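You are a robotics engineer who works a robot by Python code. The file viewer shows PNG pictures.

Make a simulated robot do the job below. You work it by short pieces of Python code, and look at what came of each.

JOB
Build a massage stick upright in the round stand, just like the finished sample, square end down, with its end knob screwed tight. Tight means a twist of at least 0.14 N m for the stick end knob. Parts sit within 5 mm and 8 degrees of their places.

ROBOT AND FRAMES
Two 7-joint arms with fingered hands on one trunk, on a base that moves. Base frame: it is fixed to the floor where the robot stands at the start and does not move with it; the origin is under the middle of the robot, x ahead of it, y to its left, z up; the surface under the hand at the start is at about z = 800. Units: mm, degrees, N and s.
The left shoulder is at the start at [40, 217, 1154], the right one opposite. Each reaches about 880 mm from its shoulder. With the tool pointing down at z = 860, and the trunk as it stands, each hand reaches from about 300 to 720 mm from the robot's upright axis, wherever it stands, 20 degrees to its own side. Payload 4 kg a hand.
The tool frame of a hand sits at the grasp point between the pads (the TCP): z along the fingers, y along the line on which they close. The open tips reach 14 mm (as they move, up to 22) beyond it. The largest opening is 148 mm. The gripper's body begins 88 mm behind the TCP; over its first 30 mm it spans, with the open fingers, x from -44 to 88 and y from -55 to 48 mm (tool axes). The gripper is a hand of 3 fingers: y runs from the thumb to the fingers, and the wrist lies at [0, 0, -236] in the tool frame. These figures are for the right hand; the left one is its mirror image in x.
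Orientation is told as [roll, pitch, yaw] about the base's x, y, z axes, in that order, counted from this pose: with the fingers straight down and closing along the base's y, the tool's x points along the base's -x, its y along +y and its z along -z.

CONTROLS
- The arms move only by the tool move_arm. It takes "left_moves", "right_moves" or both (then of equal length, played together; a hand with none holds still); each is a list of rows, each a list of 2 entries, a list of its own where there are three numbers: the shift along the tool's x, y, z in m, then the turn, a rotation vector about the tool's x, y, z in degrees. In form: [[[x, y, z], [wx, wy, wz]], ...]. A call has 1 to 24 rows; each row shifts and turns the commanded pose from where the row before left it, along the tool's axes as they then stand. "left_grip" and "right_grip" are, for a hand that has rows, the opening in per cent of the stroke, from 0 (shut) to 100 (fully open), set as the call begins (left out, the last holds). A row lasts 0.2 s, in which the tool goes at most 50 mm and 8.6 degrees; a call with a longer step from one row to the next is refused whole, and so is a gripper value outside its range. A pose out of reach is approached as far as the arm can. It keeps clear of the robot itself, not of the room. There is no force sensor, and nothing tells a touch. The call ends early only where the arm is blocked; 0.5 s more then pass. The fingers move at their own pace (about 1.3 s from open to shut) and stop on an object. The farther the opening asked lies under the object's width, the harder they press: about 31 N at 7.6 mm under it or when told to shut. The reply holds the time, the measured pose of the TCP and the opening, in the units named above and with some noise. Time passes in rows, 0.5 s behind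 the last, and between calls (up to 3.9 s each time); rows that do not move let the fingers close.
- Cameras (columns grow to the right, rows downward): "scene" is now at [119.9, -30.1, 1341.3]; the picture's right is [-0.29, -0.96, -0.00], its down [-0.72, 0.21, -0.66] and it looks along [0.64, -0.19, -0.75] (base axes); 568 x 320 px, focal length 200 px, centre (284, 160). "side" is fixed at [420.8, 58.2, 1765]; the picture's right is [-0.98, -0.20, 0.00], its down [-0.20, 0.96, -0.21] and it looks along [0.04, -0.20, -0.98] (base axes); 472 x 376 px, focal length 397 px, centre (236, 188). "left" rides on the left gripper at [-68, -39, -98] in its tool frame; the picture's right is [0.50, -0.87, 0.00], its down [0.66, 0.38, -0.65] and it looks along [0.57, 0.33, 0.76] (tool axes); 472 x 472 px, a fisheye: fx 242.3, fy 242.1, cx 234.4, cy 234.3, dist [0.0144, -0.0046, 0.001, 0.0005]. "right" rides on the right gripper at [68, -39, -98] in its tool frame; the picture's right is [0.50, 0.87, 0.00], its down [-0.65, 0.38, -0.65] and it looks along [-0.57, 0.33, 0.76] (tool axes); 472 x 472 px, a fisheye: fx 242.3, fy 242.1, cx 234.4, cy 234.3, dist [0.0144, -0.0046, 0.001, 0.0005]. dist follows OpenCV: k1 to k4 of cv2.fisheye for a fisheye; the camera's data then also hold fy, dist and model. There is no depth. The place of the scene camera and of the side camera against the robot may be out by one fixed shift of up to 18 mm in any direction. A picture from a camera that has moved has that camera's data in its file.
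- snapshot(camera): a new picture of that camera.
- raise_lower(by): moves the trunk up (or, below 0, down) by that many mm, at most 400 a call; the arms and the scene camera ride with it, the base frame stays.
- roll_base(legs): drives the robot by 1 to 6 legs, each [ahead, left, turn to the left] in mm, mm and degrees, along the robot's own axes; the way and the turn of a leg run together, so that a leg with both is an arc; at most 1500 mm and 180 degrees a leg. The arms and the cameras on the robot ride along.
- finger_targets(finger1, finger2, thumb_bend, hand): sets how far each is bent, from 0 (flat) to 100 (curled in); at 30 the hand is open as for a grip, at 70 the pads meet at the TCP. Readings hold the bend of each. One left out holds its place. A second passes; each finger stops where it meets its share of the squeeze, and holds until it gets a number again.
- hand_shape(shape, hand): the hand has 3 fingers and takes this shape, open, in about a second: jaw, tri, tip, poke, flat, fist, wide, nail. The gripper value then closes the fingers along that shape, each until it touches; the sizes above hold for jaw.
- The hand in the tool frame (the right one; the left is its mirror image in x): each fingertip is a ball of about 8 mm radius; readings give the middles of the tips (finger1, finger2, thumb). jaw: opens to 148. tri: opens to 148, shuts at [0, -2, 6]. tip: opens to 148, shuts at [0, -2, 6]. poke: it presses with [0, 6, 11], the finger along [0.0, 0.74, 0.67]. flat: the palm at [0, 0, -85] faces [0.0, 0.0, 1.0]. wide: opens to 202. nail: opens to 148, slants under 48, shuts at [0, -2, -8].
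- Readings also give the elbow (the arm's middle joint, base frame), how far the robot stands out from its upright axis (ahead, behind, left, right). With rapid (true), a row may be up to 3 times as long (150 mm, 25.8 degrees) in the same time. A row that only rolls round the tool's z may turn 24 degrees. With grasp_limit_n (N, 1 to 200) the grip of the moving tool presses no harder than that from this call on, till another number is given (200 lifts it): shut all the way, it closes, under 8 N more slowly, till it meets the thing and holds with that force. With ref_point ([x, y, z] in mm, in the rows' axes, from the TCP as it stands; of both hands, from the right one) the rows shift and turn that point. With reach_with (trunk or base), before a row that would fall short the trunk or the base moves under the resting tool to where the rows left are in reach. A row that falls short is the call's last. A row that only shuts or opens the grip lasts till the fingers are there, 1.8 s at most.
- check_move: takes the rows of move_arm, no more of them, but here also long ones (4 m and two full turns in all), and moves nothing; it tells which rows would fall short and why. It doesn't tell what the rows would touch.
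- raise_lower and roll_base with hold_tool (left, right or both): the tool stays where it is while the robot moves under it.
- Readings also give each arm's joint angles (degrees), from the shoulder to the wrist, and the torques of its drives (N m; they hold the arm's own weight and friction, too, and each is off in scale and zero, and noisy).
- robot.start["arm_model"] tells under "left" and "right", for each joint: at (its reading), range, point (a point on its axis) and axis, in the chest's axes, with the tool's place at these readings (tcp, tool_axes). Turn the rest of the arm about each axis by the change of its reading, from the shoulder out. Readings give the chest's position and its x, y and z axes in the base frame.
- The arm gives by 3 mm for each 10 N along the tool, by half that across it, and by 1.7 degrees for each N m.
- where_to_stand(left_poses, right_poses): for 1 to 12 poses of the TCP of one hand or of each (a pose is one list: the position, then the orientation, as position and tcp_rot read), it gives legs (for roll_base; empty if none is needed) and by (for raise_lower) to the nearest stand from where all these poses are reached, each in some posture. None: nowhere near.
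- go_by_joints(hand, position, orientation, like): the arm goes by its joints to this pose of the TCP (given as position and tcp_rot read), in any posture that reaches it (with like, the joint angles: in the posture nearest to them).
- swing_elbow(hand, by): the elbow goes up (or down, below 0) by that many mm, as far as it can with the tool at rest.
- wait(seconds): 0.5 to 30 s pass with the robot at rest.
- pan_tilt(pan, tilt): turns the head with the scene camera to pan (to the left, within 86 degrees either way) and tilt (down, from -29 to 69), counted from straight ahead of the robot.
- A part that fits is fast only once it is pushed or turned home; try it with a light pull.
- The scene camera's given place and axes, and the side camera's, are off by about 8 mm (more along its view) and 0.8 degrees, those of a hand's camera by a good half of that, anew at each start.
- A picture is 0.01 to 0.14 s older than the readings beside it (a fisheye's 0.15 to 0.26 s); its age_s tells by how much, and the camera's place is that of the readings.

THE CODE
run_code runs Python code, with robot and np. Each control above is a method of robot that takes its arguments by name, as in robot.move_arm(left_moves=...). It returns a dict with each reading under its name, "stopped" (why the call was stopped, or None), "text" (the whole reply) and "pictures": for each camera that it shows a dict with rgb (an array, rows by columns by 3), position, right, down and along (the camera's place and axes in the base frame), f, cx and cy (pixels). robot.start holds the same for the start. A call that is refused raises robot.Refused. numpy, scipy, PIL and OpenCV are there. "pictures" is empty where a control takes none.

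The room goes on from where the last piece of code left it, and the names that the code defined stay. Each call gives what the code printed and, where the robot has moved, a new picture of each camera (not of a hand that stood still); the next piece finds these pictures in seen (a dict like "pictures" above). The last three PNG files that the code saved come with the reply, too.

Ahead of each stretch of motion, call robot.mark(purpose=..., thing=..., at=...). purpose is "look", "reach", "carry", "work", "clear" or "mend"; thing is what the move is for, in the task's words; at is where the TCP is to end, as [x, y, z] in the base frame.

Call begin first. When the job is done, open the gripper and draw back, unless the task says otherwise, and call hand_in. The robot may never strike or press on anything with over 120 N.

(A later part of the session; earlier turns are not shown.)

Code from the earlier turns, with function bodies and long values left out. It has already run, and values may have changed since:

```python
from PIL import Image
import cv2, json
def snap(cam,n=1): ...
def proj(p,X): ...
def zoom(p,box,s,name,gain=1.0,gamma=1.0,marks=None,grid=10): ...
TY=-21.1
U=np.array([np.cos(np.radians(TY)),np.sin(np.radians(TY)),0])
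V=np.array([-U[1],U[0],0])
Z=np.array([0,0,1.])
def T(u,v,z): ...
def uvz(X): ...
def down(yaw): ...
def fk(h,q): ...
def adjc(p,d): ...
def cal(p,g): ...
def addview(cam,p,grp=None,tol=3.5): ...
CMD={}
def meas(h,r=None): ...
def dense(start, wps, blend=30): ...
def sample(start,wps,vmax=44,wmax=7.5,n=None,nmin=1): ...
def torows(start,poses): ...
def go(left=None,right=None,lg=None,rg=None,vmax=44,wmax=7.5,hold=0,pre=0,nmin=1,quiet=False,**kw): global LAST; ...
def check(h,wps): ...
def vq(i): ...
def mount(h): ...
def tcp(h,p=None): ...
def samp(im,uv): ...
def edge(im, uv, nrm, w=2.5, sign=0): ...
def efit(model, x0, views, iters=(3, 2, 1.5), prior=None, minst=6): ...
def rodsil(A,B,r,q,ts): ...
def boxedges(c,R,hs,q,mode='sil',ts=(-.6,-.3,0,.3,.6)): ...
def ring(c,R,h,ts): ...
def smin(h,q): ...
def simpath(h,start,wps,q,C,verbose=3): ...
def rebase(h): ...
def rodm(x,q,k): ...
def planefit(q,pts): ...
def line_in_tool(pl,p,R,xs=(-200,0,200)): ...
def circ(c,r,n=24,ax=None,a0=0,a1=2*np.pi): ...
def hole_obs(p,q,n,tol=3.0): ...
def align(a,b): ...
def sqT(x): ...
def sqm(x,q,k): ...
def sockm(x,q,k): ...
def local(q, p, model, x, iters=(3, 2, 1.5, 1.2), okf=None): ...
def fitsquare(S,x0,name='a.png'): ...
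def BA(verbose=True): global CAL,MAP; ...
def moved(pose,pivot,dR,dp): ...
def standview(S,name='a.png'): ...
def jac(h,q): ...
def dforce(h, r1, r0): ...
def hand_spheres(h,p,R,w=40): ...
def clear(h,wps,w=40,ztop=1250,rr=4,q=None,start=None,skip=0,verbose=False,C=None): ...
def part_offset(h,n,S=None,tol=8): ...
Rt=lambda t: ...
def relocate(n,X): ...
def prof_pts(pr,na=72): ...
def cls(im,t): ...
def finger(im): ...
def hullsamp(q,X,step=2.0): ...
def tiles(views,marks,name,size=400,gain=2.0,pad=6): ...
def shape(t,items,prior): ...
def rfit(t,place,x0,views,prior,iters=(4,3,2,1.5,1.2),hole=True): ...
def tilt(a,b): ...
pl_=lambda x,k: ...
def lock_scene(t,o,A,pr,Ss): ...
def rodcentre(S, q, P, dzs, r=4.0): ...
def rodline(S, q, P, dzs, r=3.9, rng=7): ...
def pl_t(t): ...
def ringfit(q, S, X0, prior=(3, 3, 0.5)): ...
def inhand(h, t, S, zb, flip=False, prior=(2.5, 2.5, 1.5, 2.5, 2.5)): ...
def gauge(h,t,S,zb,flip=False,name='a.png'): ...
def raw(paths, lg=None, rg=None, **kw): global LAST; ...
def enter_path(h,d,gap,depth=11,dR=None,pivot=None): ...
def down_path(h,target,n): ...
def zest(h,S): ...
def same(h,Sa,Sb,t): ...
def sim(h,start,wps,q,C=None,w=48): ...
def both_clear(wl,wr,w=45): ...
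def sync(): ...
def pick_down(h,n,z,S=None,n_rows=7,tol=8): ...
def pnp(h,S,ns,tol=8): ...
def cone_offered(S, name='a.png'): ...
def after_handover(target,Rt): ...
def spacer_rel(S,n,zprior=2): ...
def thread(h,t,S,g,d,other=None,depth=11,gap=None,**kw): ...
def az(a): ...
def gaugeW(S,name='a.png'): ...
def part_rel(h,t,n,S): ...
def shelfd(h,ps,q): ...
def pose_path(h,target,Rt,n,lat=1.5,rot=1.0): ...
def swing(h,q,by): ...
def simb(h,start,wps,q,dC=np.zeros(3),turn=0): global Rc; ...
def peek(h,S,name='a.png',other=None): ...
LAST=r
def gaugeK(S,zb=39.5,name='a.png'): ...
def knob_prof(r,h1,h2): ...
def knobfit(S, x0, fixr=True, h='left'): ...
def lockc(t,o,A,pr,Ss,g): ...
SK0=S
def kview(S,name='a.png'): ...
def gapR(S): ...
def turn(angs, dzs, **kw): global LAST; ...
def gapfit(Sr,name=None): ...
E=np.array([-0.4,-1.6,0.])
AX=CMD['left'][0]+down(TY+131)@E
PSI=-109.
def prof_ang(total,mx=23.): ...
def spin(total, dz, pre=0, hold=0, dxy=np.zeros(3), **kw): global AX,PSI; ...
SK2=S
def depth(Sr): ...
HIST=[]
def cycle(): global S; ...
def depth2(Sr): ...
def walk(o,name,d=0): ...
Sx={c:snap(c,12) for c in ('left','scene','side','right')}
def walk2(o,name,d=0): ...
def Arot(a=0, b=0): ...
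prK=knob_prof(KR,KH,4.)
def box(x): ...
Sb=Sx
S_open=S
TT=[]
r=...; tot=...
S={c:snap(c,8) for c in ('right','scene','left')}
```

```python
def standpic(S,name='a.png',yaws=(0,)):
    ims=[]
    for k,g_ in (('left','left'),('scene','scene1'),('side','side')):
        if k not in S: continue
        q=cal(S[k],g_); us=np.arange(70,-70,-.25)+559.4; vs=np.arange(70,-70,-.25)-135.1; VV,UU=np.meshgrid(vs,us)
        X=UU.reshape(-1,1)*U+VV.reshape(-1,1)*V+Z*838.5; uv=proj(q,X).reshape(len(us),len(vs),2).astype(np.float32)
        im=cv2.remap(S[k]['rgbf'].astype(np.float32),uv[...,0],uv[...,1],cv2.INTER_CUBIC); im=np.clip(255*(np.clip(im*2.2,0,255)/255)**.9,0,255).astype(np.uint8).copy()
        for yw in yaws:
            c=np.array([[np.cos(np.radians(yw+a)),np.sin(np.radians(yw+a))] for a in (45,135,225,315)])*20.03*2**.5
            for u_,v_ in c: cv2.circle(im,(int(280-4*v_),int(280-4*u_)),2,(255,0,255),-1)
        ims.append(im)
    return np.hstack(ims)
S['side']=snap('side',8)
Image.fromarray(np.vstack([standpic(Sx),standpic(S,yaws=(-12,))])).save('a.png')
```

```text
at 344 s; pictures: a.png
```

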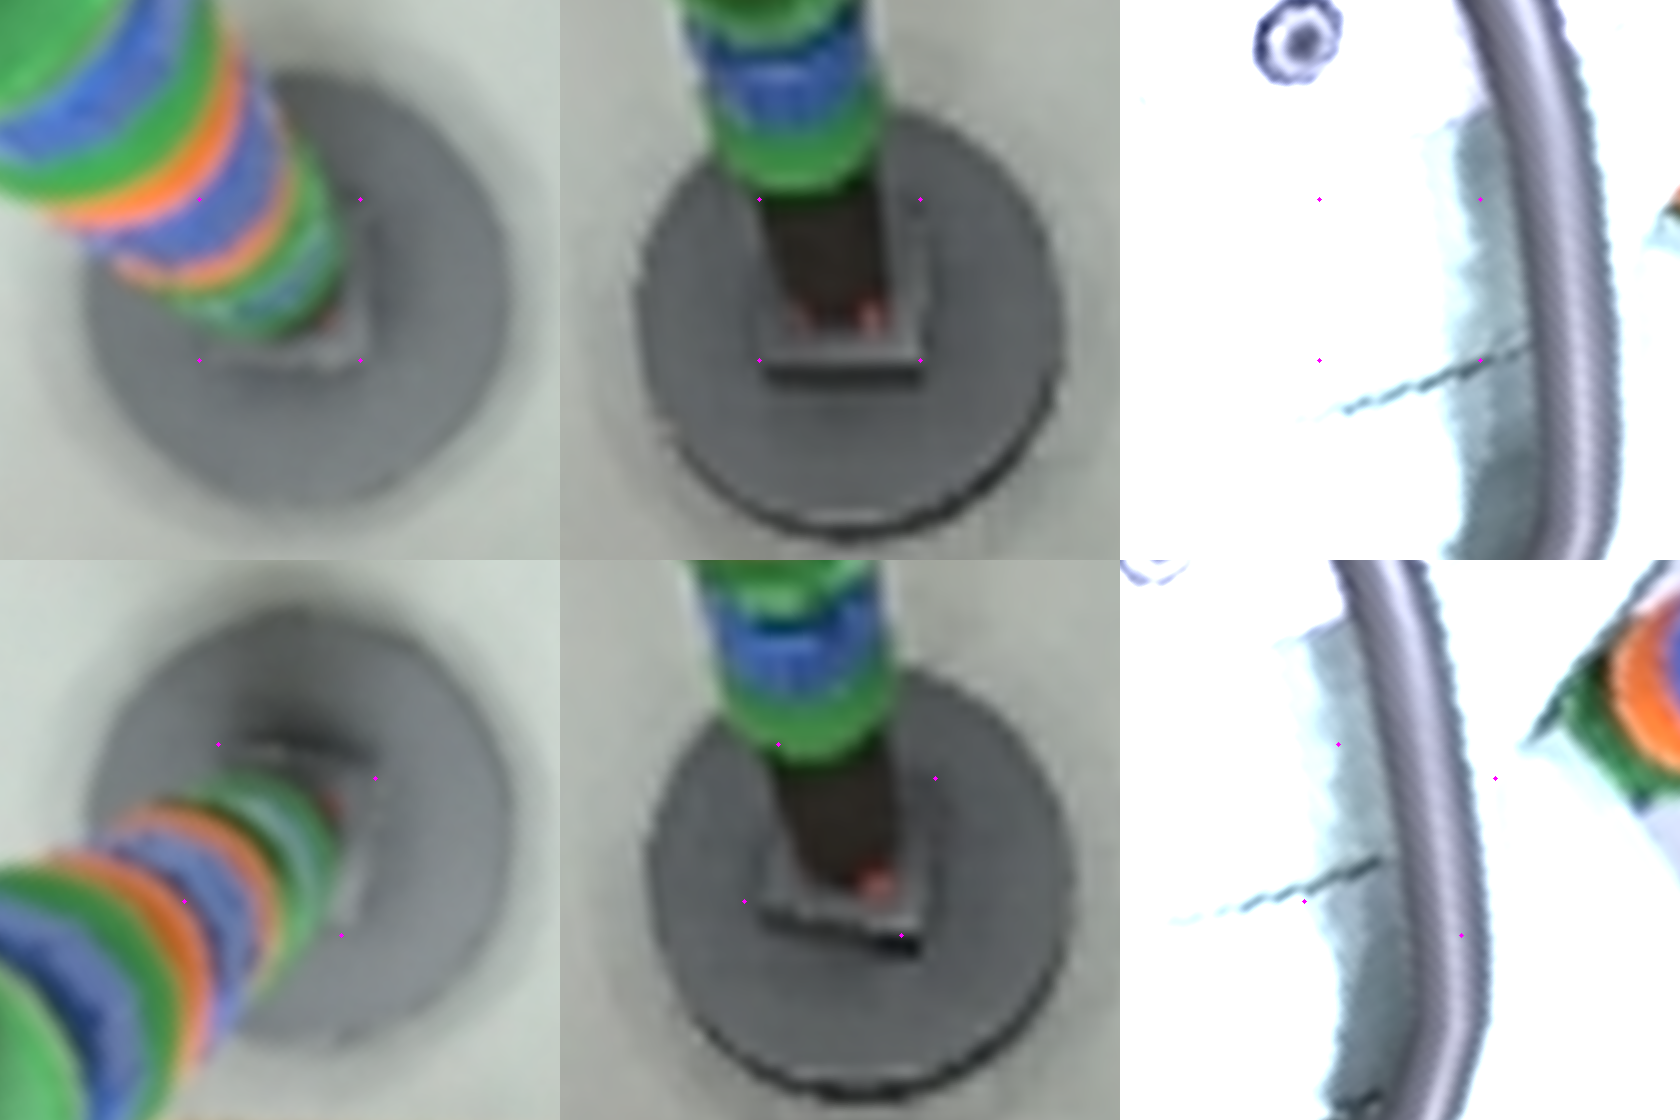

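```python
r_before=LAST; S_b=S
p,R=CMD['left']
raw({'left':[(p,R),(p-Z*2,R),(p-Z*4,R),(p-Z*5,R),(p-Z*5,R)]},grasp_limit_n=25); AX=AX-Z*5
print(LAST['left_joint torques'],dforce('left',LAST,r_before)[0])
r=spin(7,0,hold=2); print(dforce('left',LAST,r_before)[0])
S={c:snap(c,8) for c in ('right','scene','left')}; kview(S)
Image.fromarray(np.vstack([standpic(S_b,yaws=(-11,))[:,:1120],standpic(S,yaws=(-11,))])).save('b.png')
```

```text
left at [ 559.32 -136.18 1254.6 ] err [-1.15 -1.97  2.43] w 24.1 q [119.  25. -94. 104. -99. 111. -76.] elbow [ 474.  133. 1470.] t 345.2
[16.78, -0.74, 2.56, -4.2, -0.27, 0.09, -0.14] [  0.59  -0.31 -11.24]
left at [ 559.52 -136.42 1254.6 ] err [-1.14 -2.15  2.43] w 24.3 q [120.  25. -95. 104. -99. 111. -83.] elbow [ 469.  131. 1471.] t 346.4
   tau [16.54, -1.84, 2.28, -3.73, -0.18, 0.03, -0.32] [80.0, -280.0]
[ -0.28  -2.19 -12.64]
at 346 s; pictures: scene, left, side, a.png, b.png
```

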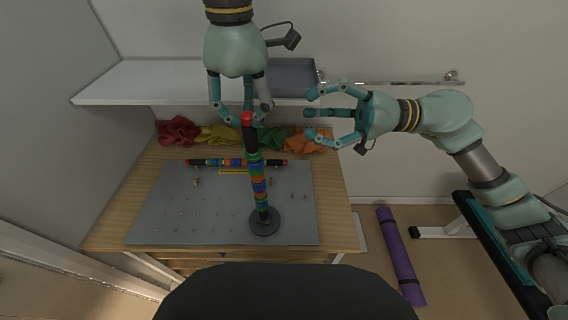

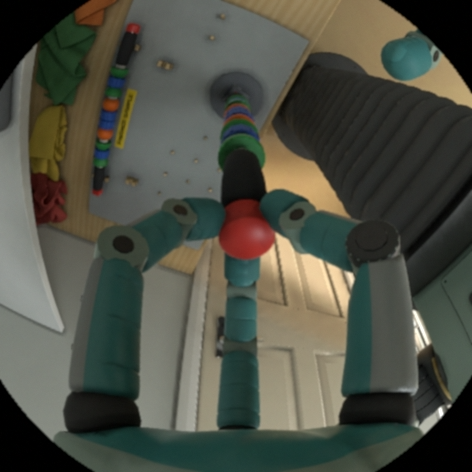

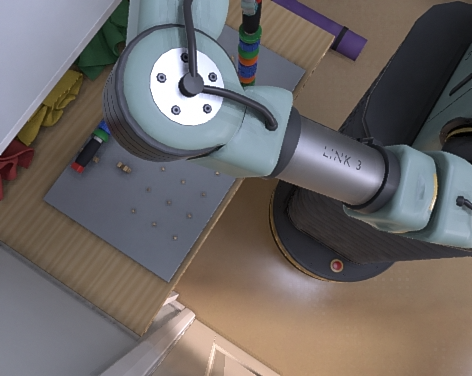

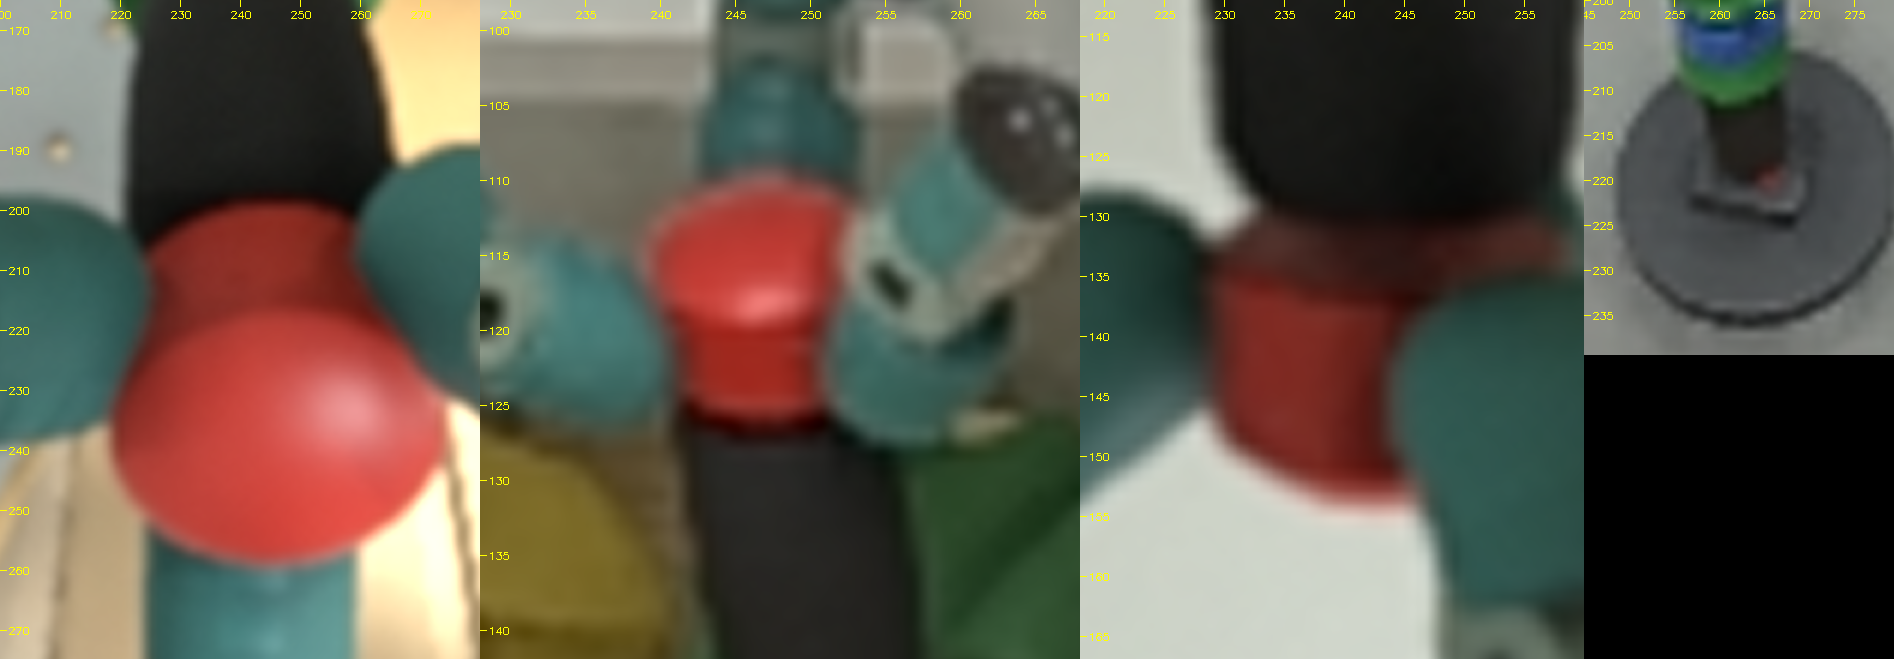

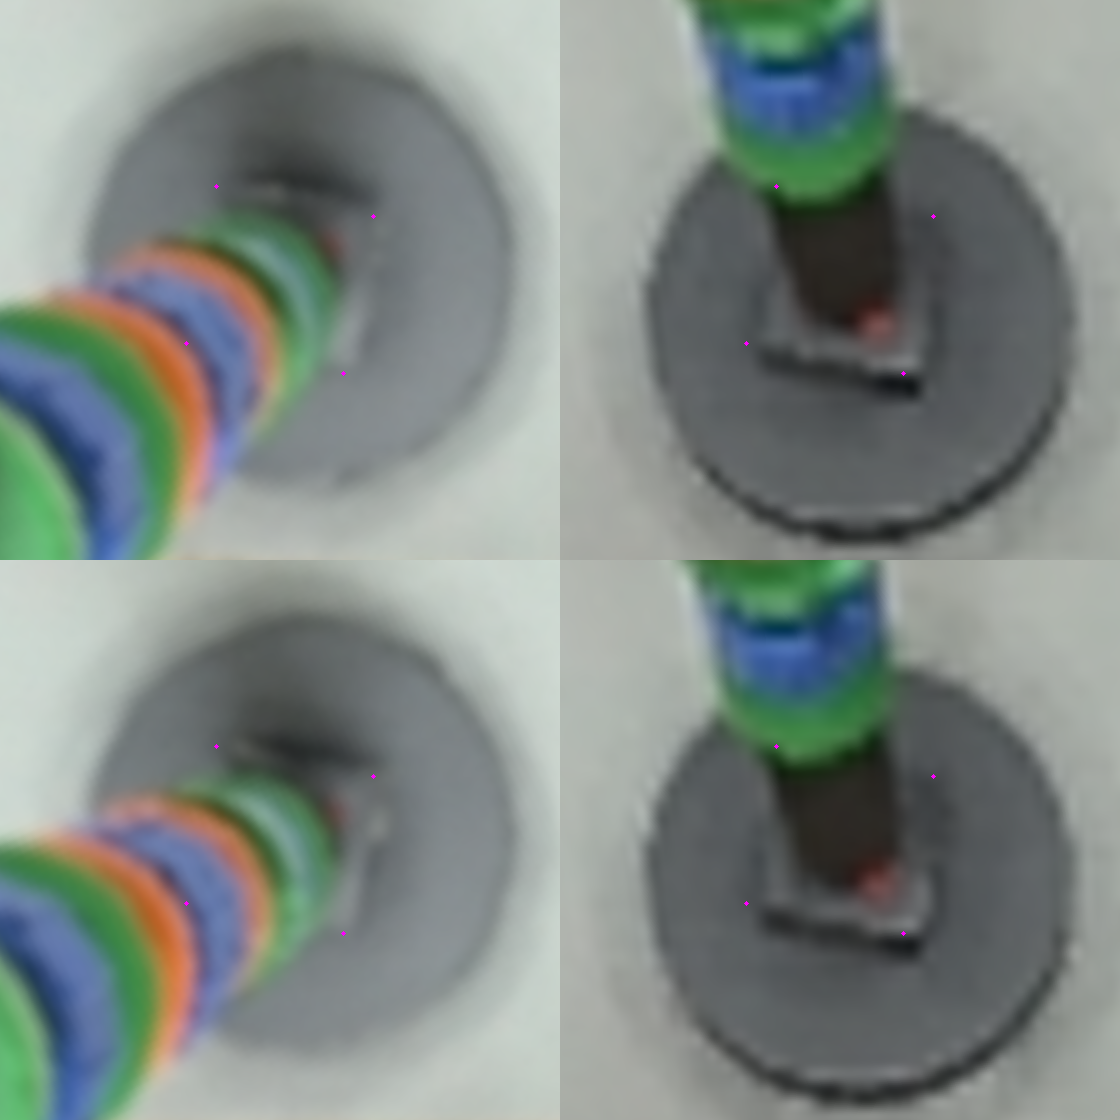

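```python
robot.mark(purpose='clear',thing='stick end knob',at=[float(x) for x in CMD['left'][0]+Z*4.5])
r=spin(-13,4.5,hold=2); print(dforce('left',LAST,r_before)[0],LAST['left_fingertips'])
S_t=S; S={c:snap(c,10) for c in ('right','scene','left')}; kview(S)
Image.fromarray(np.vstack([standpic(S_t,yaws=(-11,)),standpic(S,yaws=(-11,))])).save('b.png')
```

```text
left at [ 559.32 -136.18 1254.8 ] err [-0.98 -2.01 -1.87] w 24.2 q [119.  25. -94. 104. -99. 112. -70.] elbow [ 469.  131. 1469.] t 347.9
   tau [20.19, -0.37, 4.58, -4.63, -0.18, 0.13, -0.06] [100.0, -270.0]
[-0.7   0.02 -2.98] [[-14.6, 7.2, 4.5], [12.5, 8.6, 5.2], [-0.1, -20.9, 4.5]]
at 348 s; pictures: scene, left, side, a.png, b.png
```

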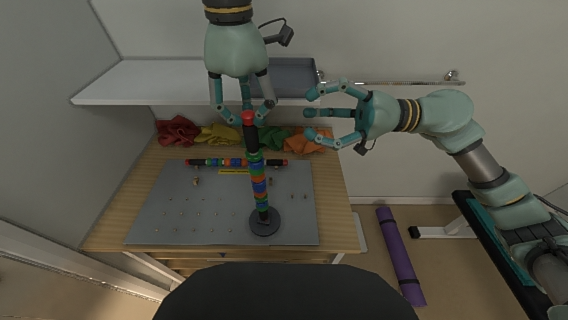

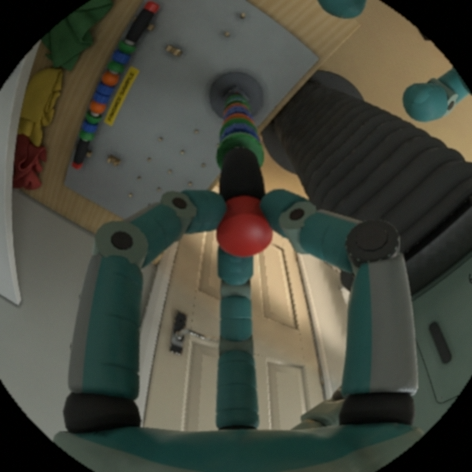

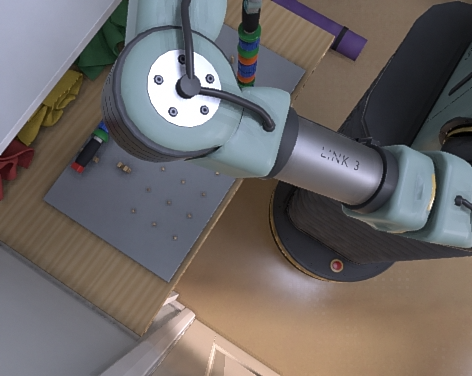

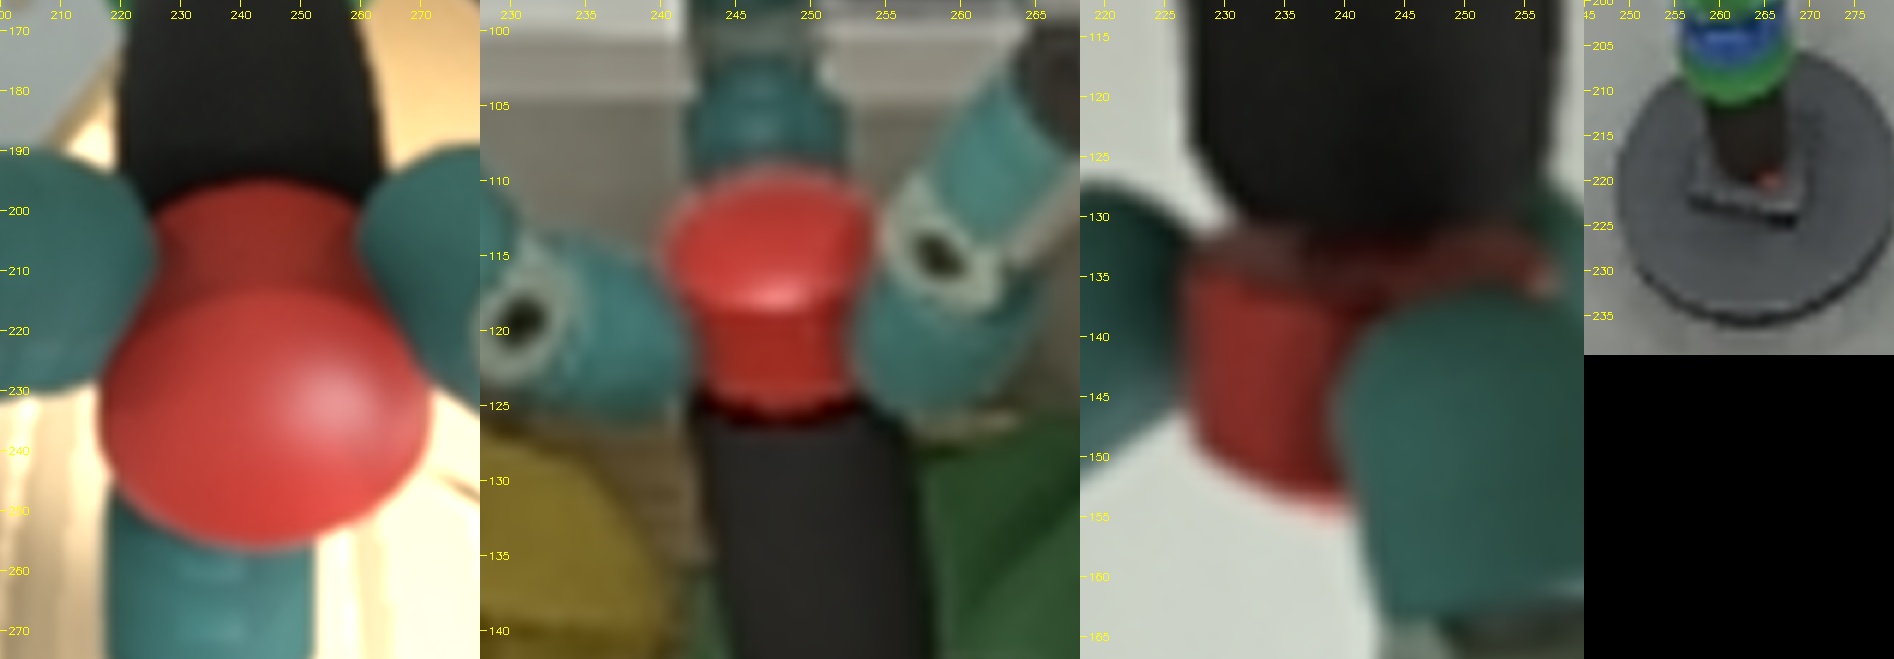

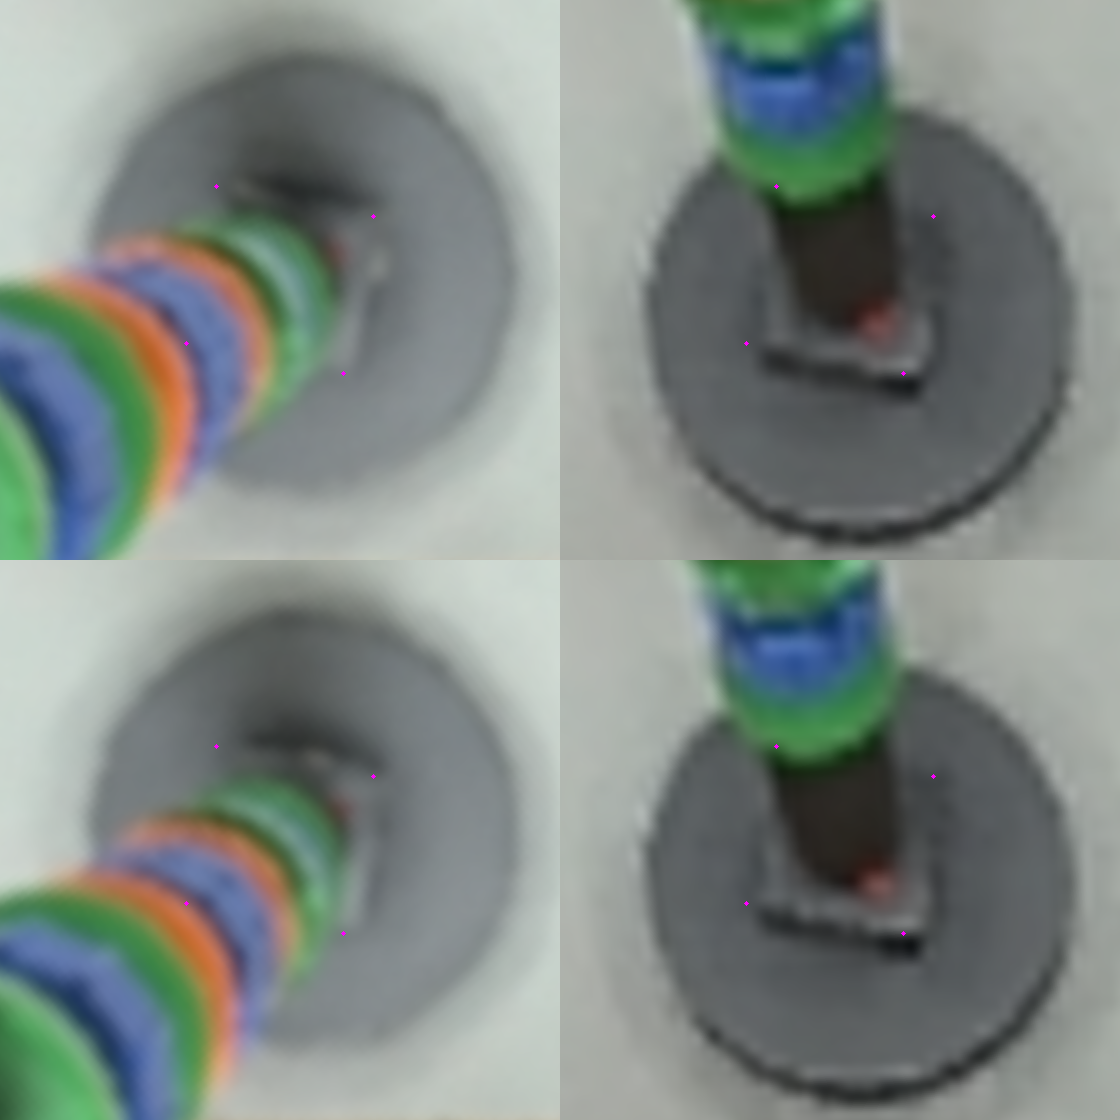

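```python
r=spin(-12,0.5,hold=2); print(dforce('left',LAST,r_before)[0],LAST['left_fingertips'])
S_u=S; S={c:snap(c,10) for c in ('right','scene','left')}; kview(S)
Image.fromarray(np.vstack([standpic(S_u,yaws=(-11,)),standpic(S,yaws=(-11,))])).save('b.png')
```

```text
left at [ 558.08 -136.01 1253.6 ] err [-1.88 -1.86 -3.57] w 24.6 q [ 119.   25.  -94.  104. -100.  112.  -59.] elbow [ 469.  134. 1466.] t 349.3
   tau [21.53, -0.26, 5.19, -5.04, -0.17, 0.29, 0.17] [110.0, -260.0]
[-0.9   0.31  0.15] [[-17.6, 5.1, 5.1], [9.7, 9.0, 4.7], [-0.1, -20.9, 4.5]]
at 349 s; pictures: scene, left, side, a.png, b.png
```

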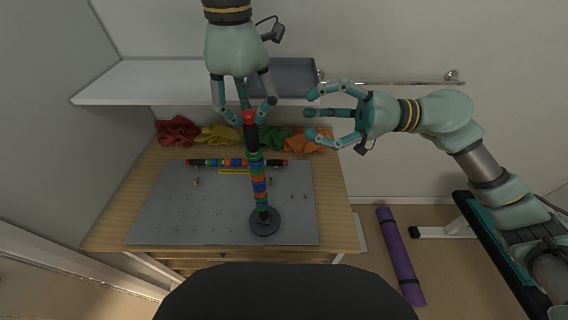

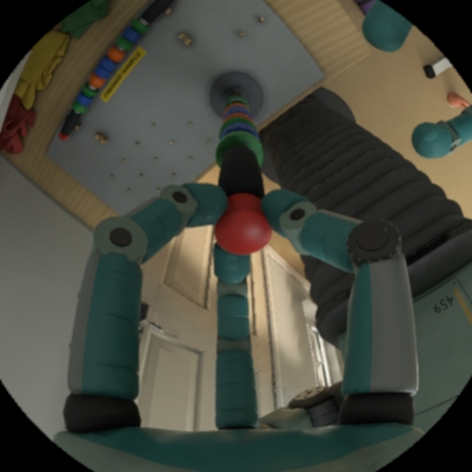

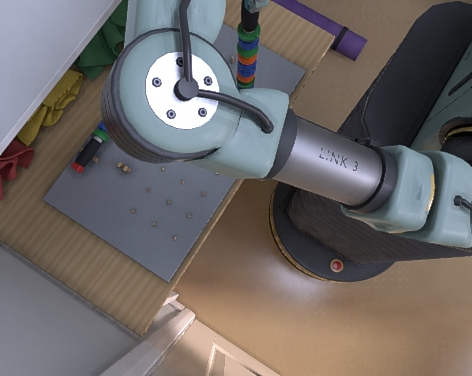

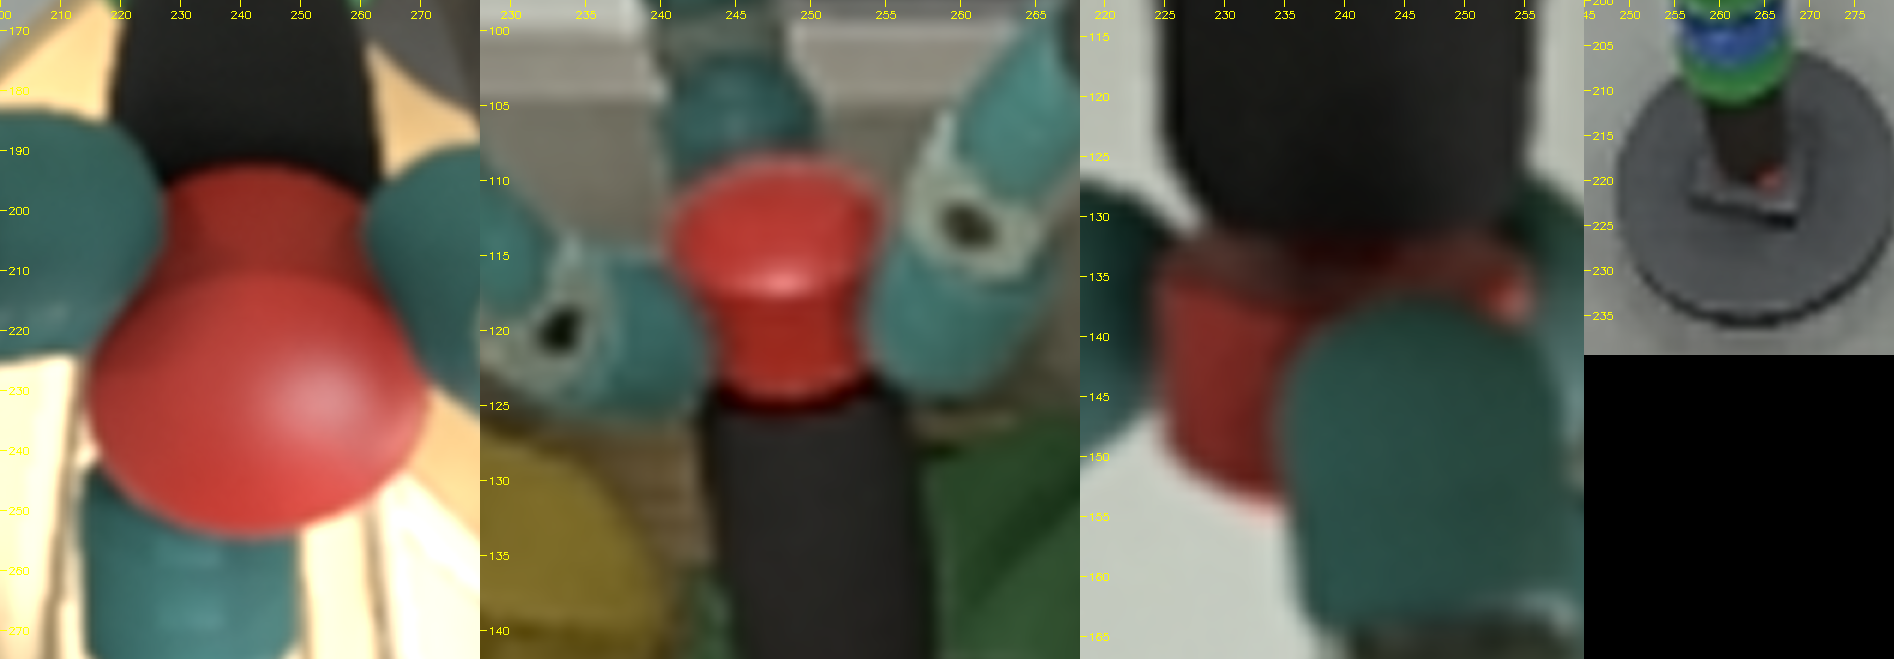

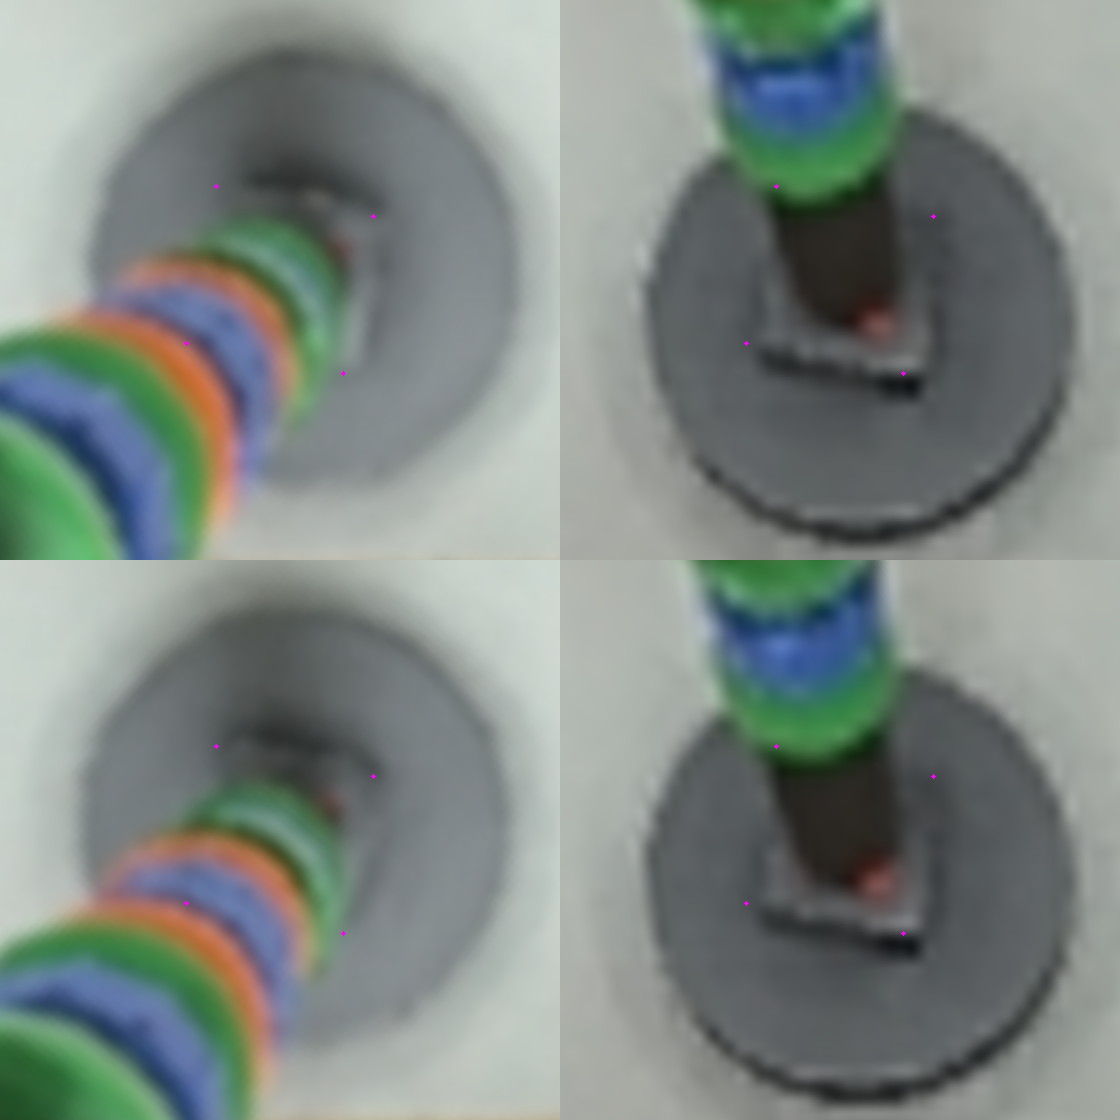

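```python
r=spin(-6,0)
p,R=CMD['left']; END=T(545,-20,1350)
robot.mark(purpose='clear',thing='finished massage stick',at=[float(x) for x in END])
wl=[(p+Z*60,R,25),(END,R)]
print(sim('left',CMD['left'],wl,np.array(LAST['left_joint angles']),w=60))
go(left=wl,lg=42,pre=2,hold=1,vmax=36)
S={c:snap(c,10) for c in ('right','scene','left','side')}
zoom(S['scene'],(170,95,320,245),6.5,'a.png',1.5,.9,grid=20)
Image.fromarray(np.hstack([zoom(S['right'],(195,0,285,170),5,None,2,.8)[:849],zoom(S['side'],(150,0,300,170),5,None,1.2,.9,grid=20)[:849]])).save('b.png')
Image.fromarray(standpic(S,yaws=(-11,))).save('c.png'); print(depth2(S['right']))
```

```text
left at [ 557.14 -135.52 1254.8 ] err [-2.65 -1.35 -2.37] w 24.6 q [ 119.   25.  -93.  104. -100.  112.  -53.] elbow [ 472.  132. 1469.] t 350.2
   tau [20.11, -0.68, 4.6, -5.91, -0.17, 0.35, 0.37] [110.0, -250.0]
(array([ 133.86,   37.27, -100.57,   98.14,  -98.52,  127.05,  -78.77]), {'err': 0.0, 'smin': 0.36, 'lim': 36.14, 'ev': 203.98, 'handle': 532.61, 'rod': 24.77, 'chest': 340.05}, array([ 395.,  204., 1512.]))
left rows 10 at [ 541.1   -21.44 1348.2 ] err [-3.9  -1.44 -1.8 ] [-0.12 -0.19 -0.1 ] w 61.7 q [ 134.   38. -100.  100.  -98.  127.  -77.] elbow [ 392.  210. 1514.] chest z 1303.8 t 354.0
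(np.float64(239.9), np.float64(152.05), array([129.54, 129.38, 129.2 ]), np.float64(22.68))
at 354 s; pictures: scene, left, side, a.png, b.png, c.png
```

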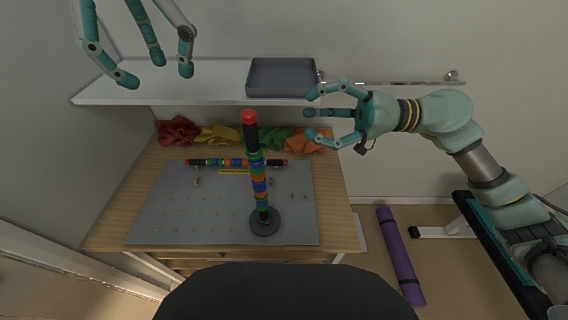

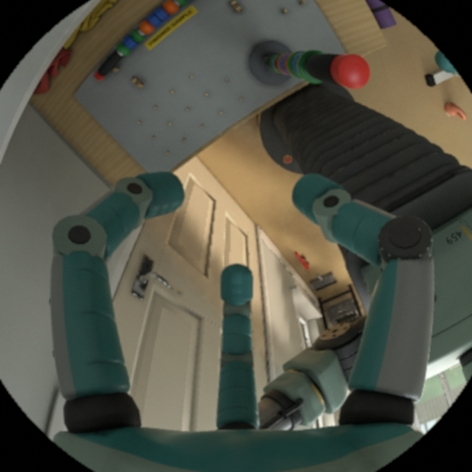

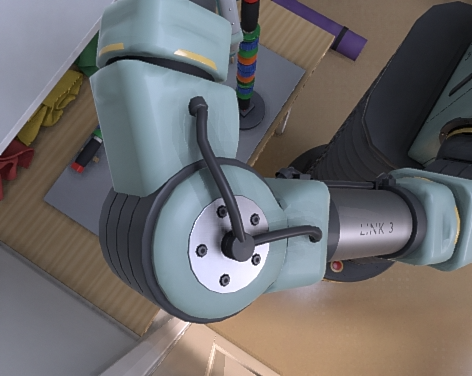

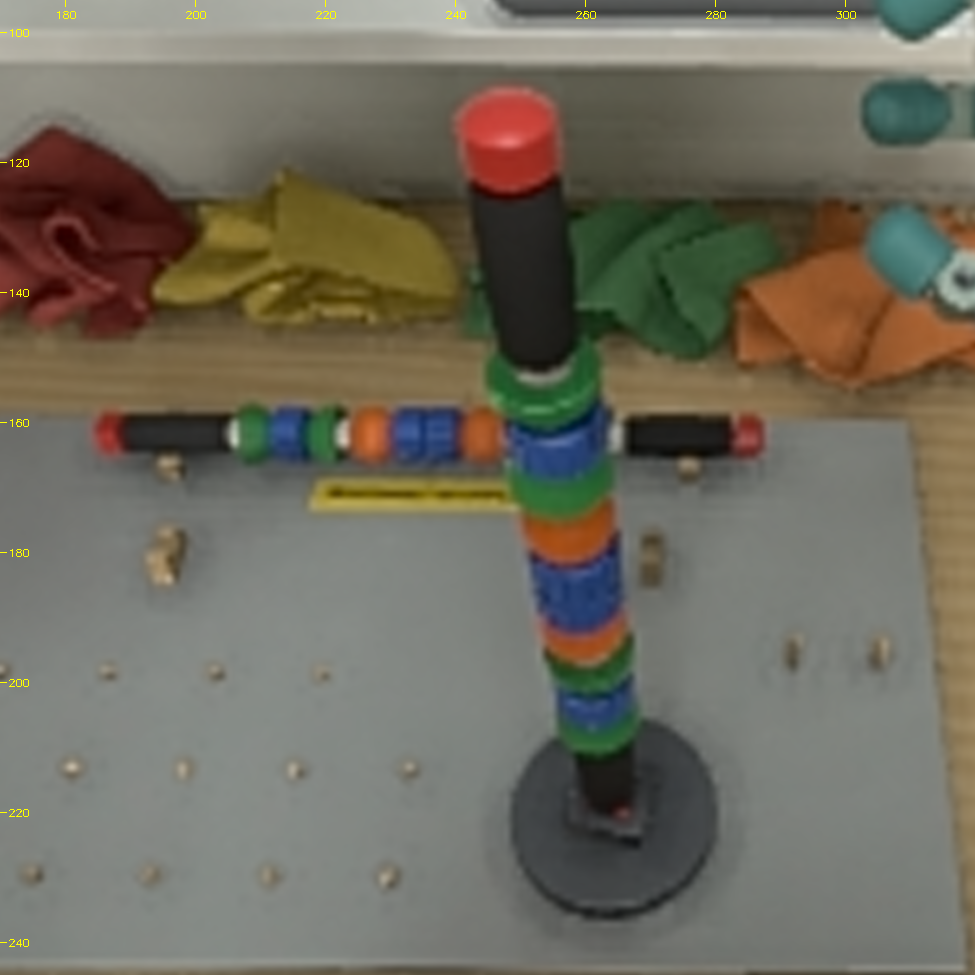

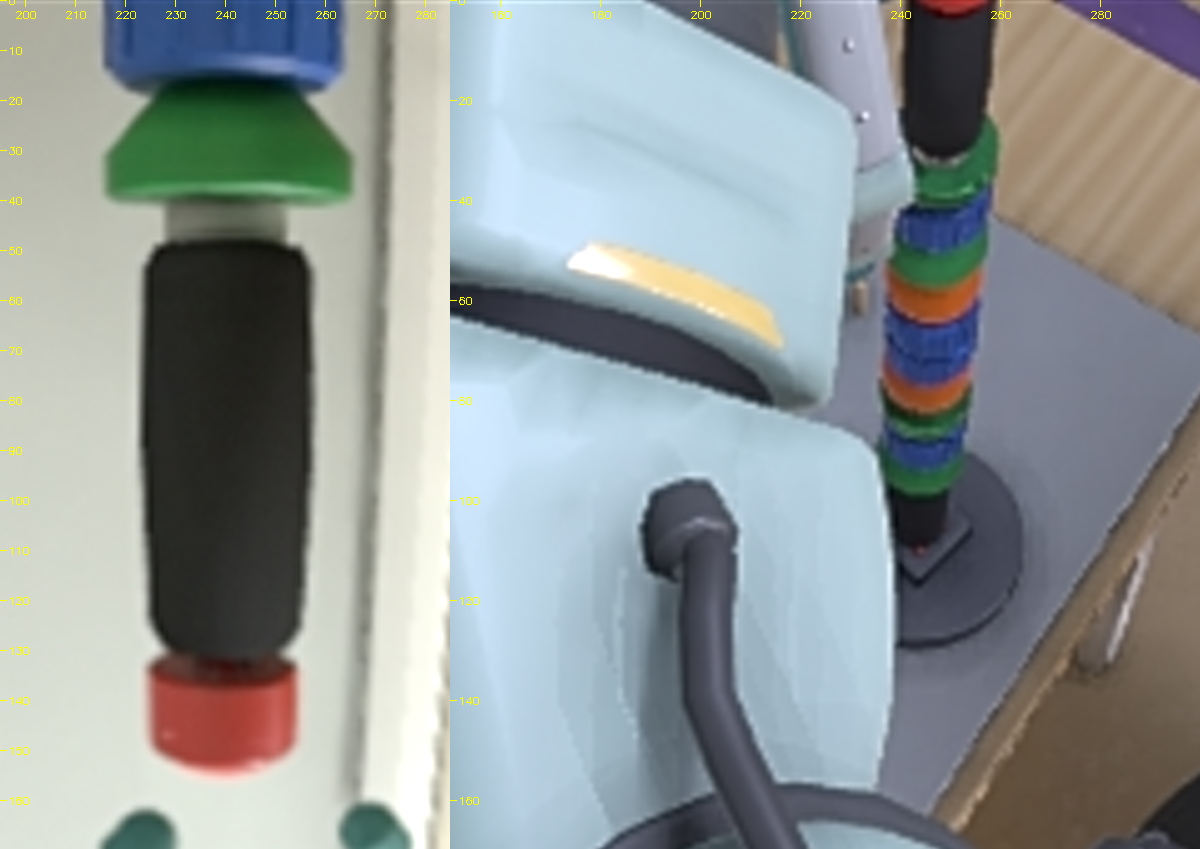

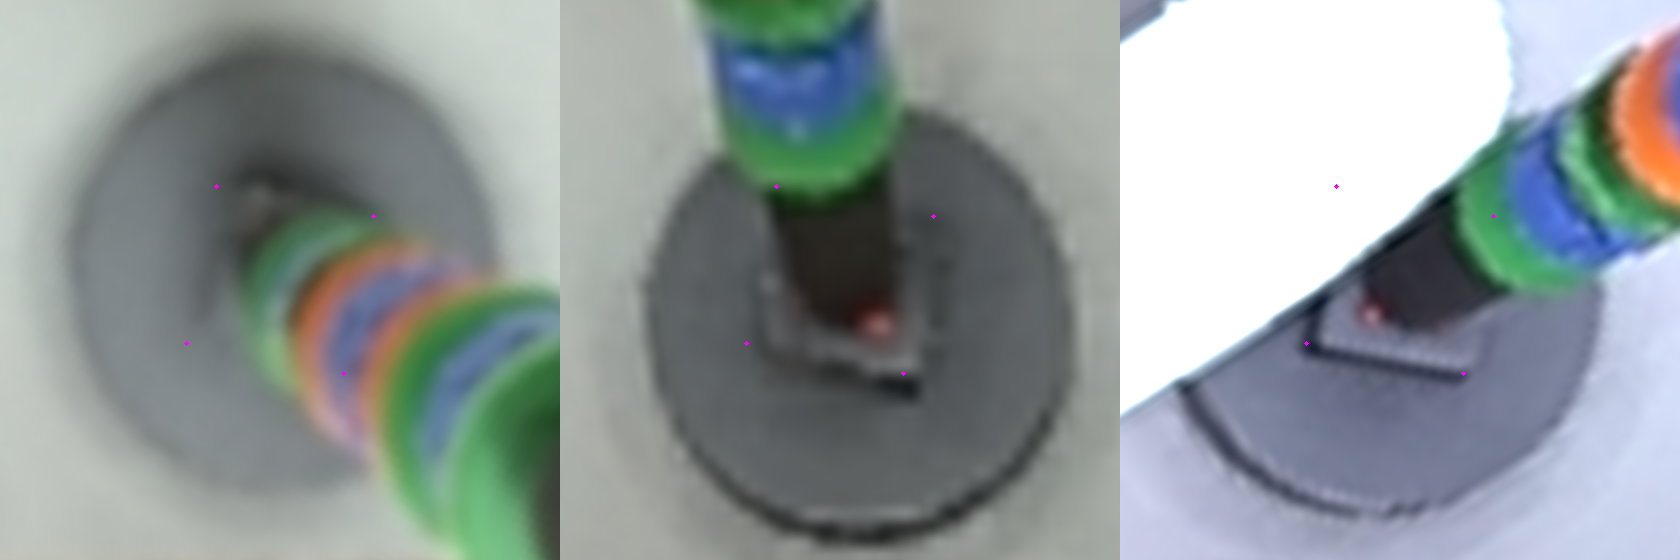

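```python
S_fin=S
qL=cal(S['left'],'left'); qR=cal(S['right'],'right'); qS=cal(S['scene'],'scene1')
x,e,mk=rfit('R',lambda x,k:(T(*x[:3]),np.eye(3),prK),[559,-139,1243],[(qL,S['left']),(qR,S['right']),(qS,S['scene'])],[5,5,3],iters=(8,6,4,3,2,1.5),hole=False); print('knob now',x,e)
q1=cal(S_open['left'],'left'); q2=cal(S_open['right'],'right'); q3_=cal(S_open['scene'],'scene1')
x0,e,mk=rfit('R',lambda x,k:(T(*x[:3]),np.eye(3),prK),[559,-136,1243],[(q1,S_open['left']),(q2,S_open['right']),(q3_,S_open['scene'])],[5,5,3],iters=(8,6,4,3,2,1.5),hole=False); print('knob at the last centred grip',x0,e)
AX=T(uvz(AX)[0]+x[0]-x0[0],uvz(AX)[1]+x[1]-x0[1],1257.6); R=down(TY+PSI); tg=AX-R@E; print(uvz(tg),PSI)
wl=[(tg+Z*62,R,25),(tg,R)]
robot.mark(purpose='mend',thing='stick end knob',at=[float(v) for v in tg])
go(left=wl,hold=2,vmax=36,lg=33)
S={c:snap(c,8) for c in ('right','scene','left')}
Image.fromarray(np.hstack([zoom(s_['left'],(190,170,290,280),7,None,1.8,.9) for s_ in (S_open,S)])).save('a.png')
for s_ in (S_open,S):
    q=cal(s_['left'],'left'); p,R=tcp('left',s_['left']); xx,e,mk=rfit('R',lambda x,k:(T(*x[:3]),np.eye(3),prK),uvz(p-Z*13),[(q,s_['left'])],[4,4,3],iters=(8,6,4,3,2,1.5),hole=False); print(R.T@(T(*xx)-p),xx-uvz(p),e)
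```

```text
knob now [ 559.5  -137.31 1244.88] 0.3202951999956297
knob at the last centred grip [ 560.33 -135.88 1244.98] 0.26261412588209454
[ 558.96 -135.6  1257.6 ] -5.0
left rows 9 at [ 556.91 -136.03 1254.6 ] err [-2.05 -0.44 -3.  ] [-0.12 -0.19 -0.1 ] w 48.5 q [ 118.   25.  -92.  104. -101.  114.  -53.] elbow [ 473.  134. 1464.] chest z 1301.7 t 356.6
[-1.56 -0.13 10.79] [  1.61   0.12 -10.78] 0.22004184621647493
[-1.67 -0.21 10.58] [  1.69  -0.4  -10.57] 0.15370221438096893
at 357 s; pictures: scene, left, side, a.png
```

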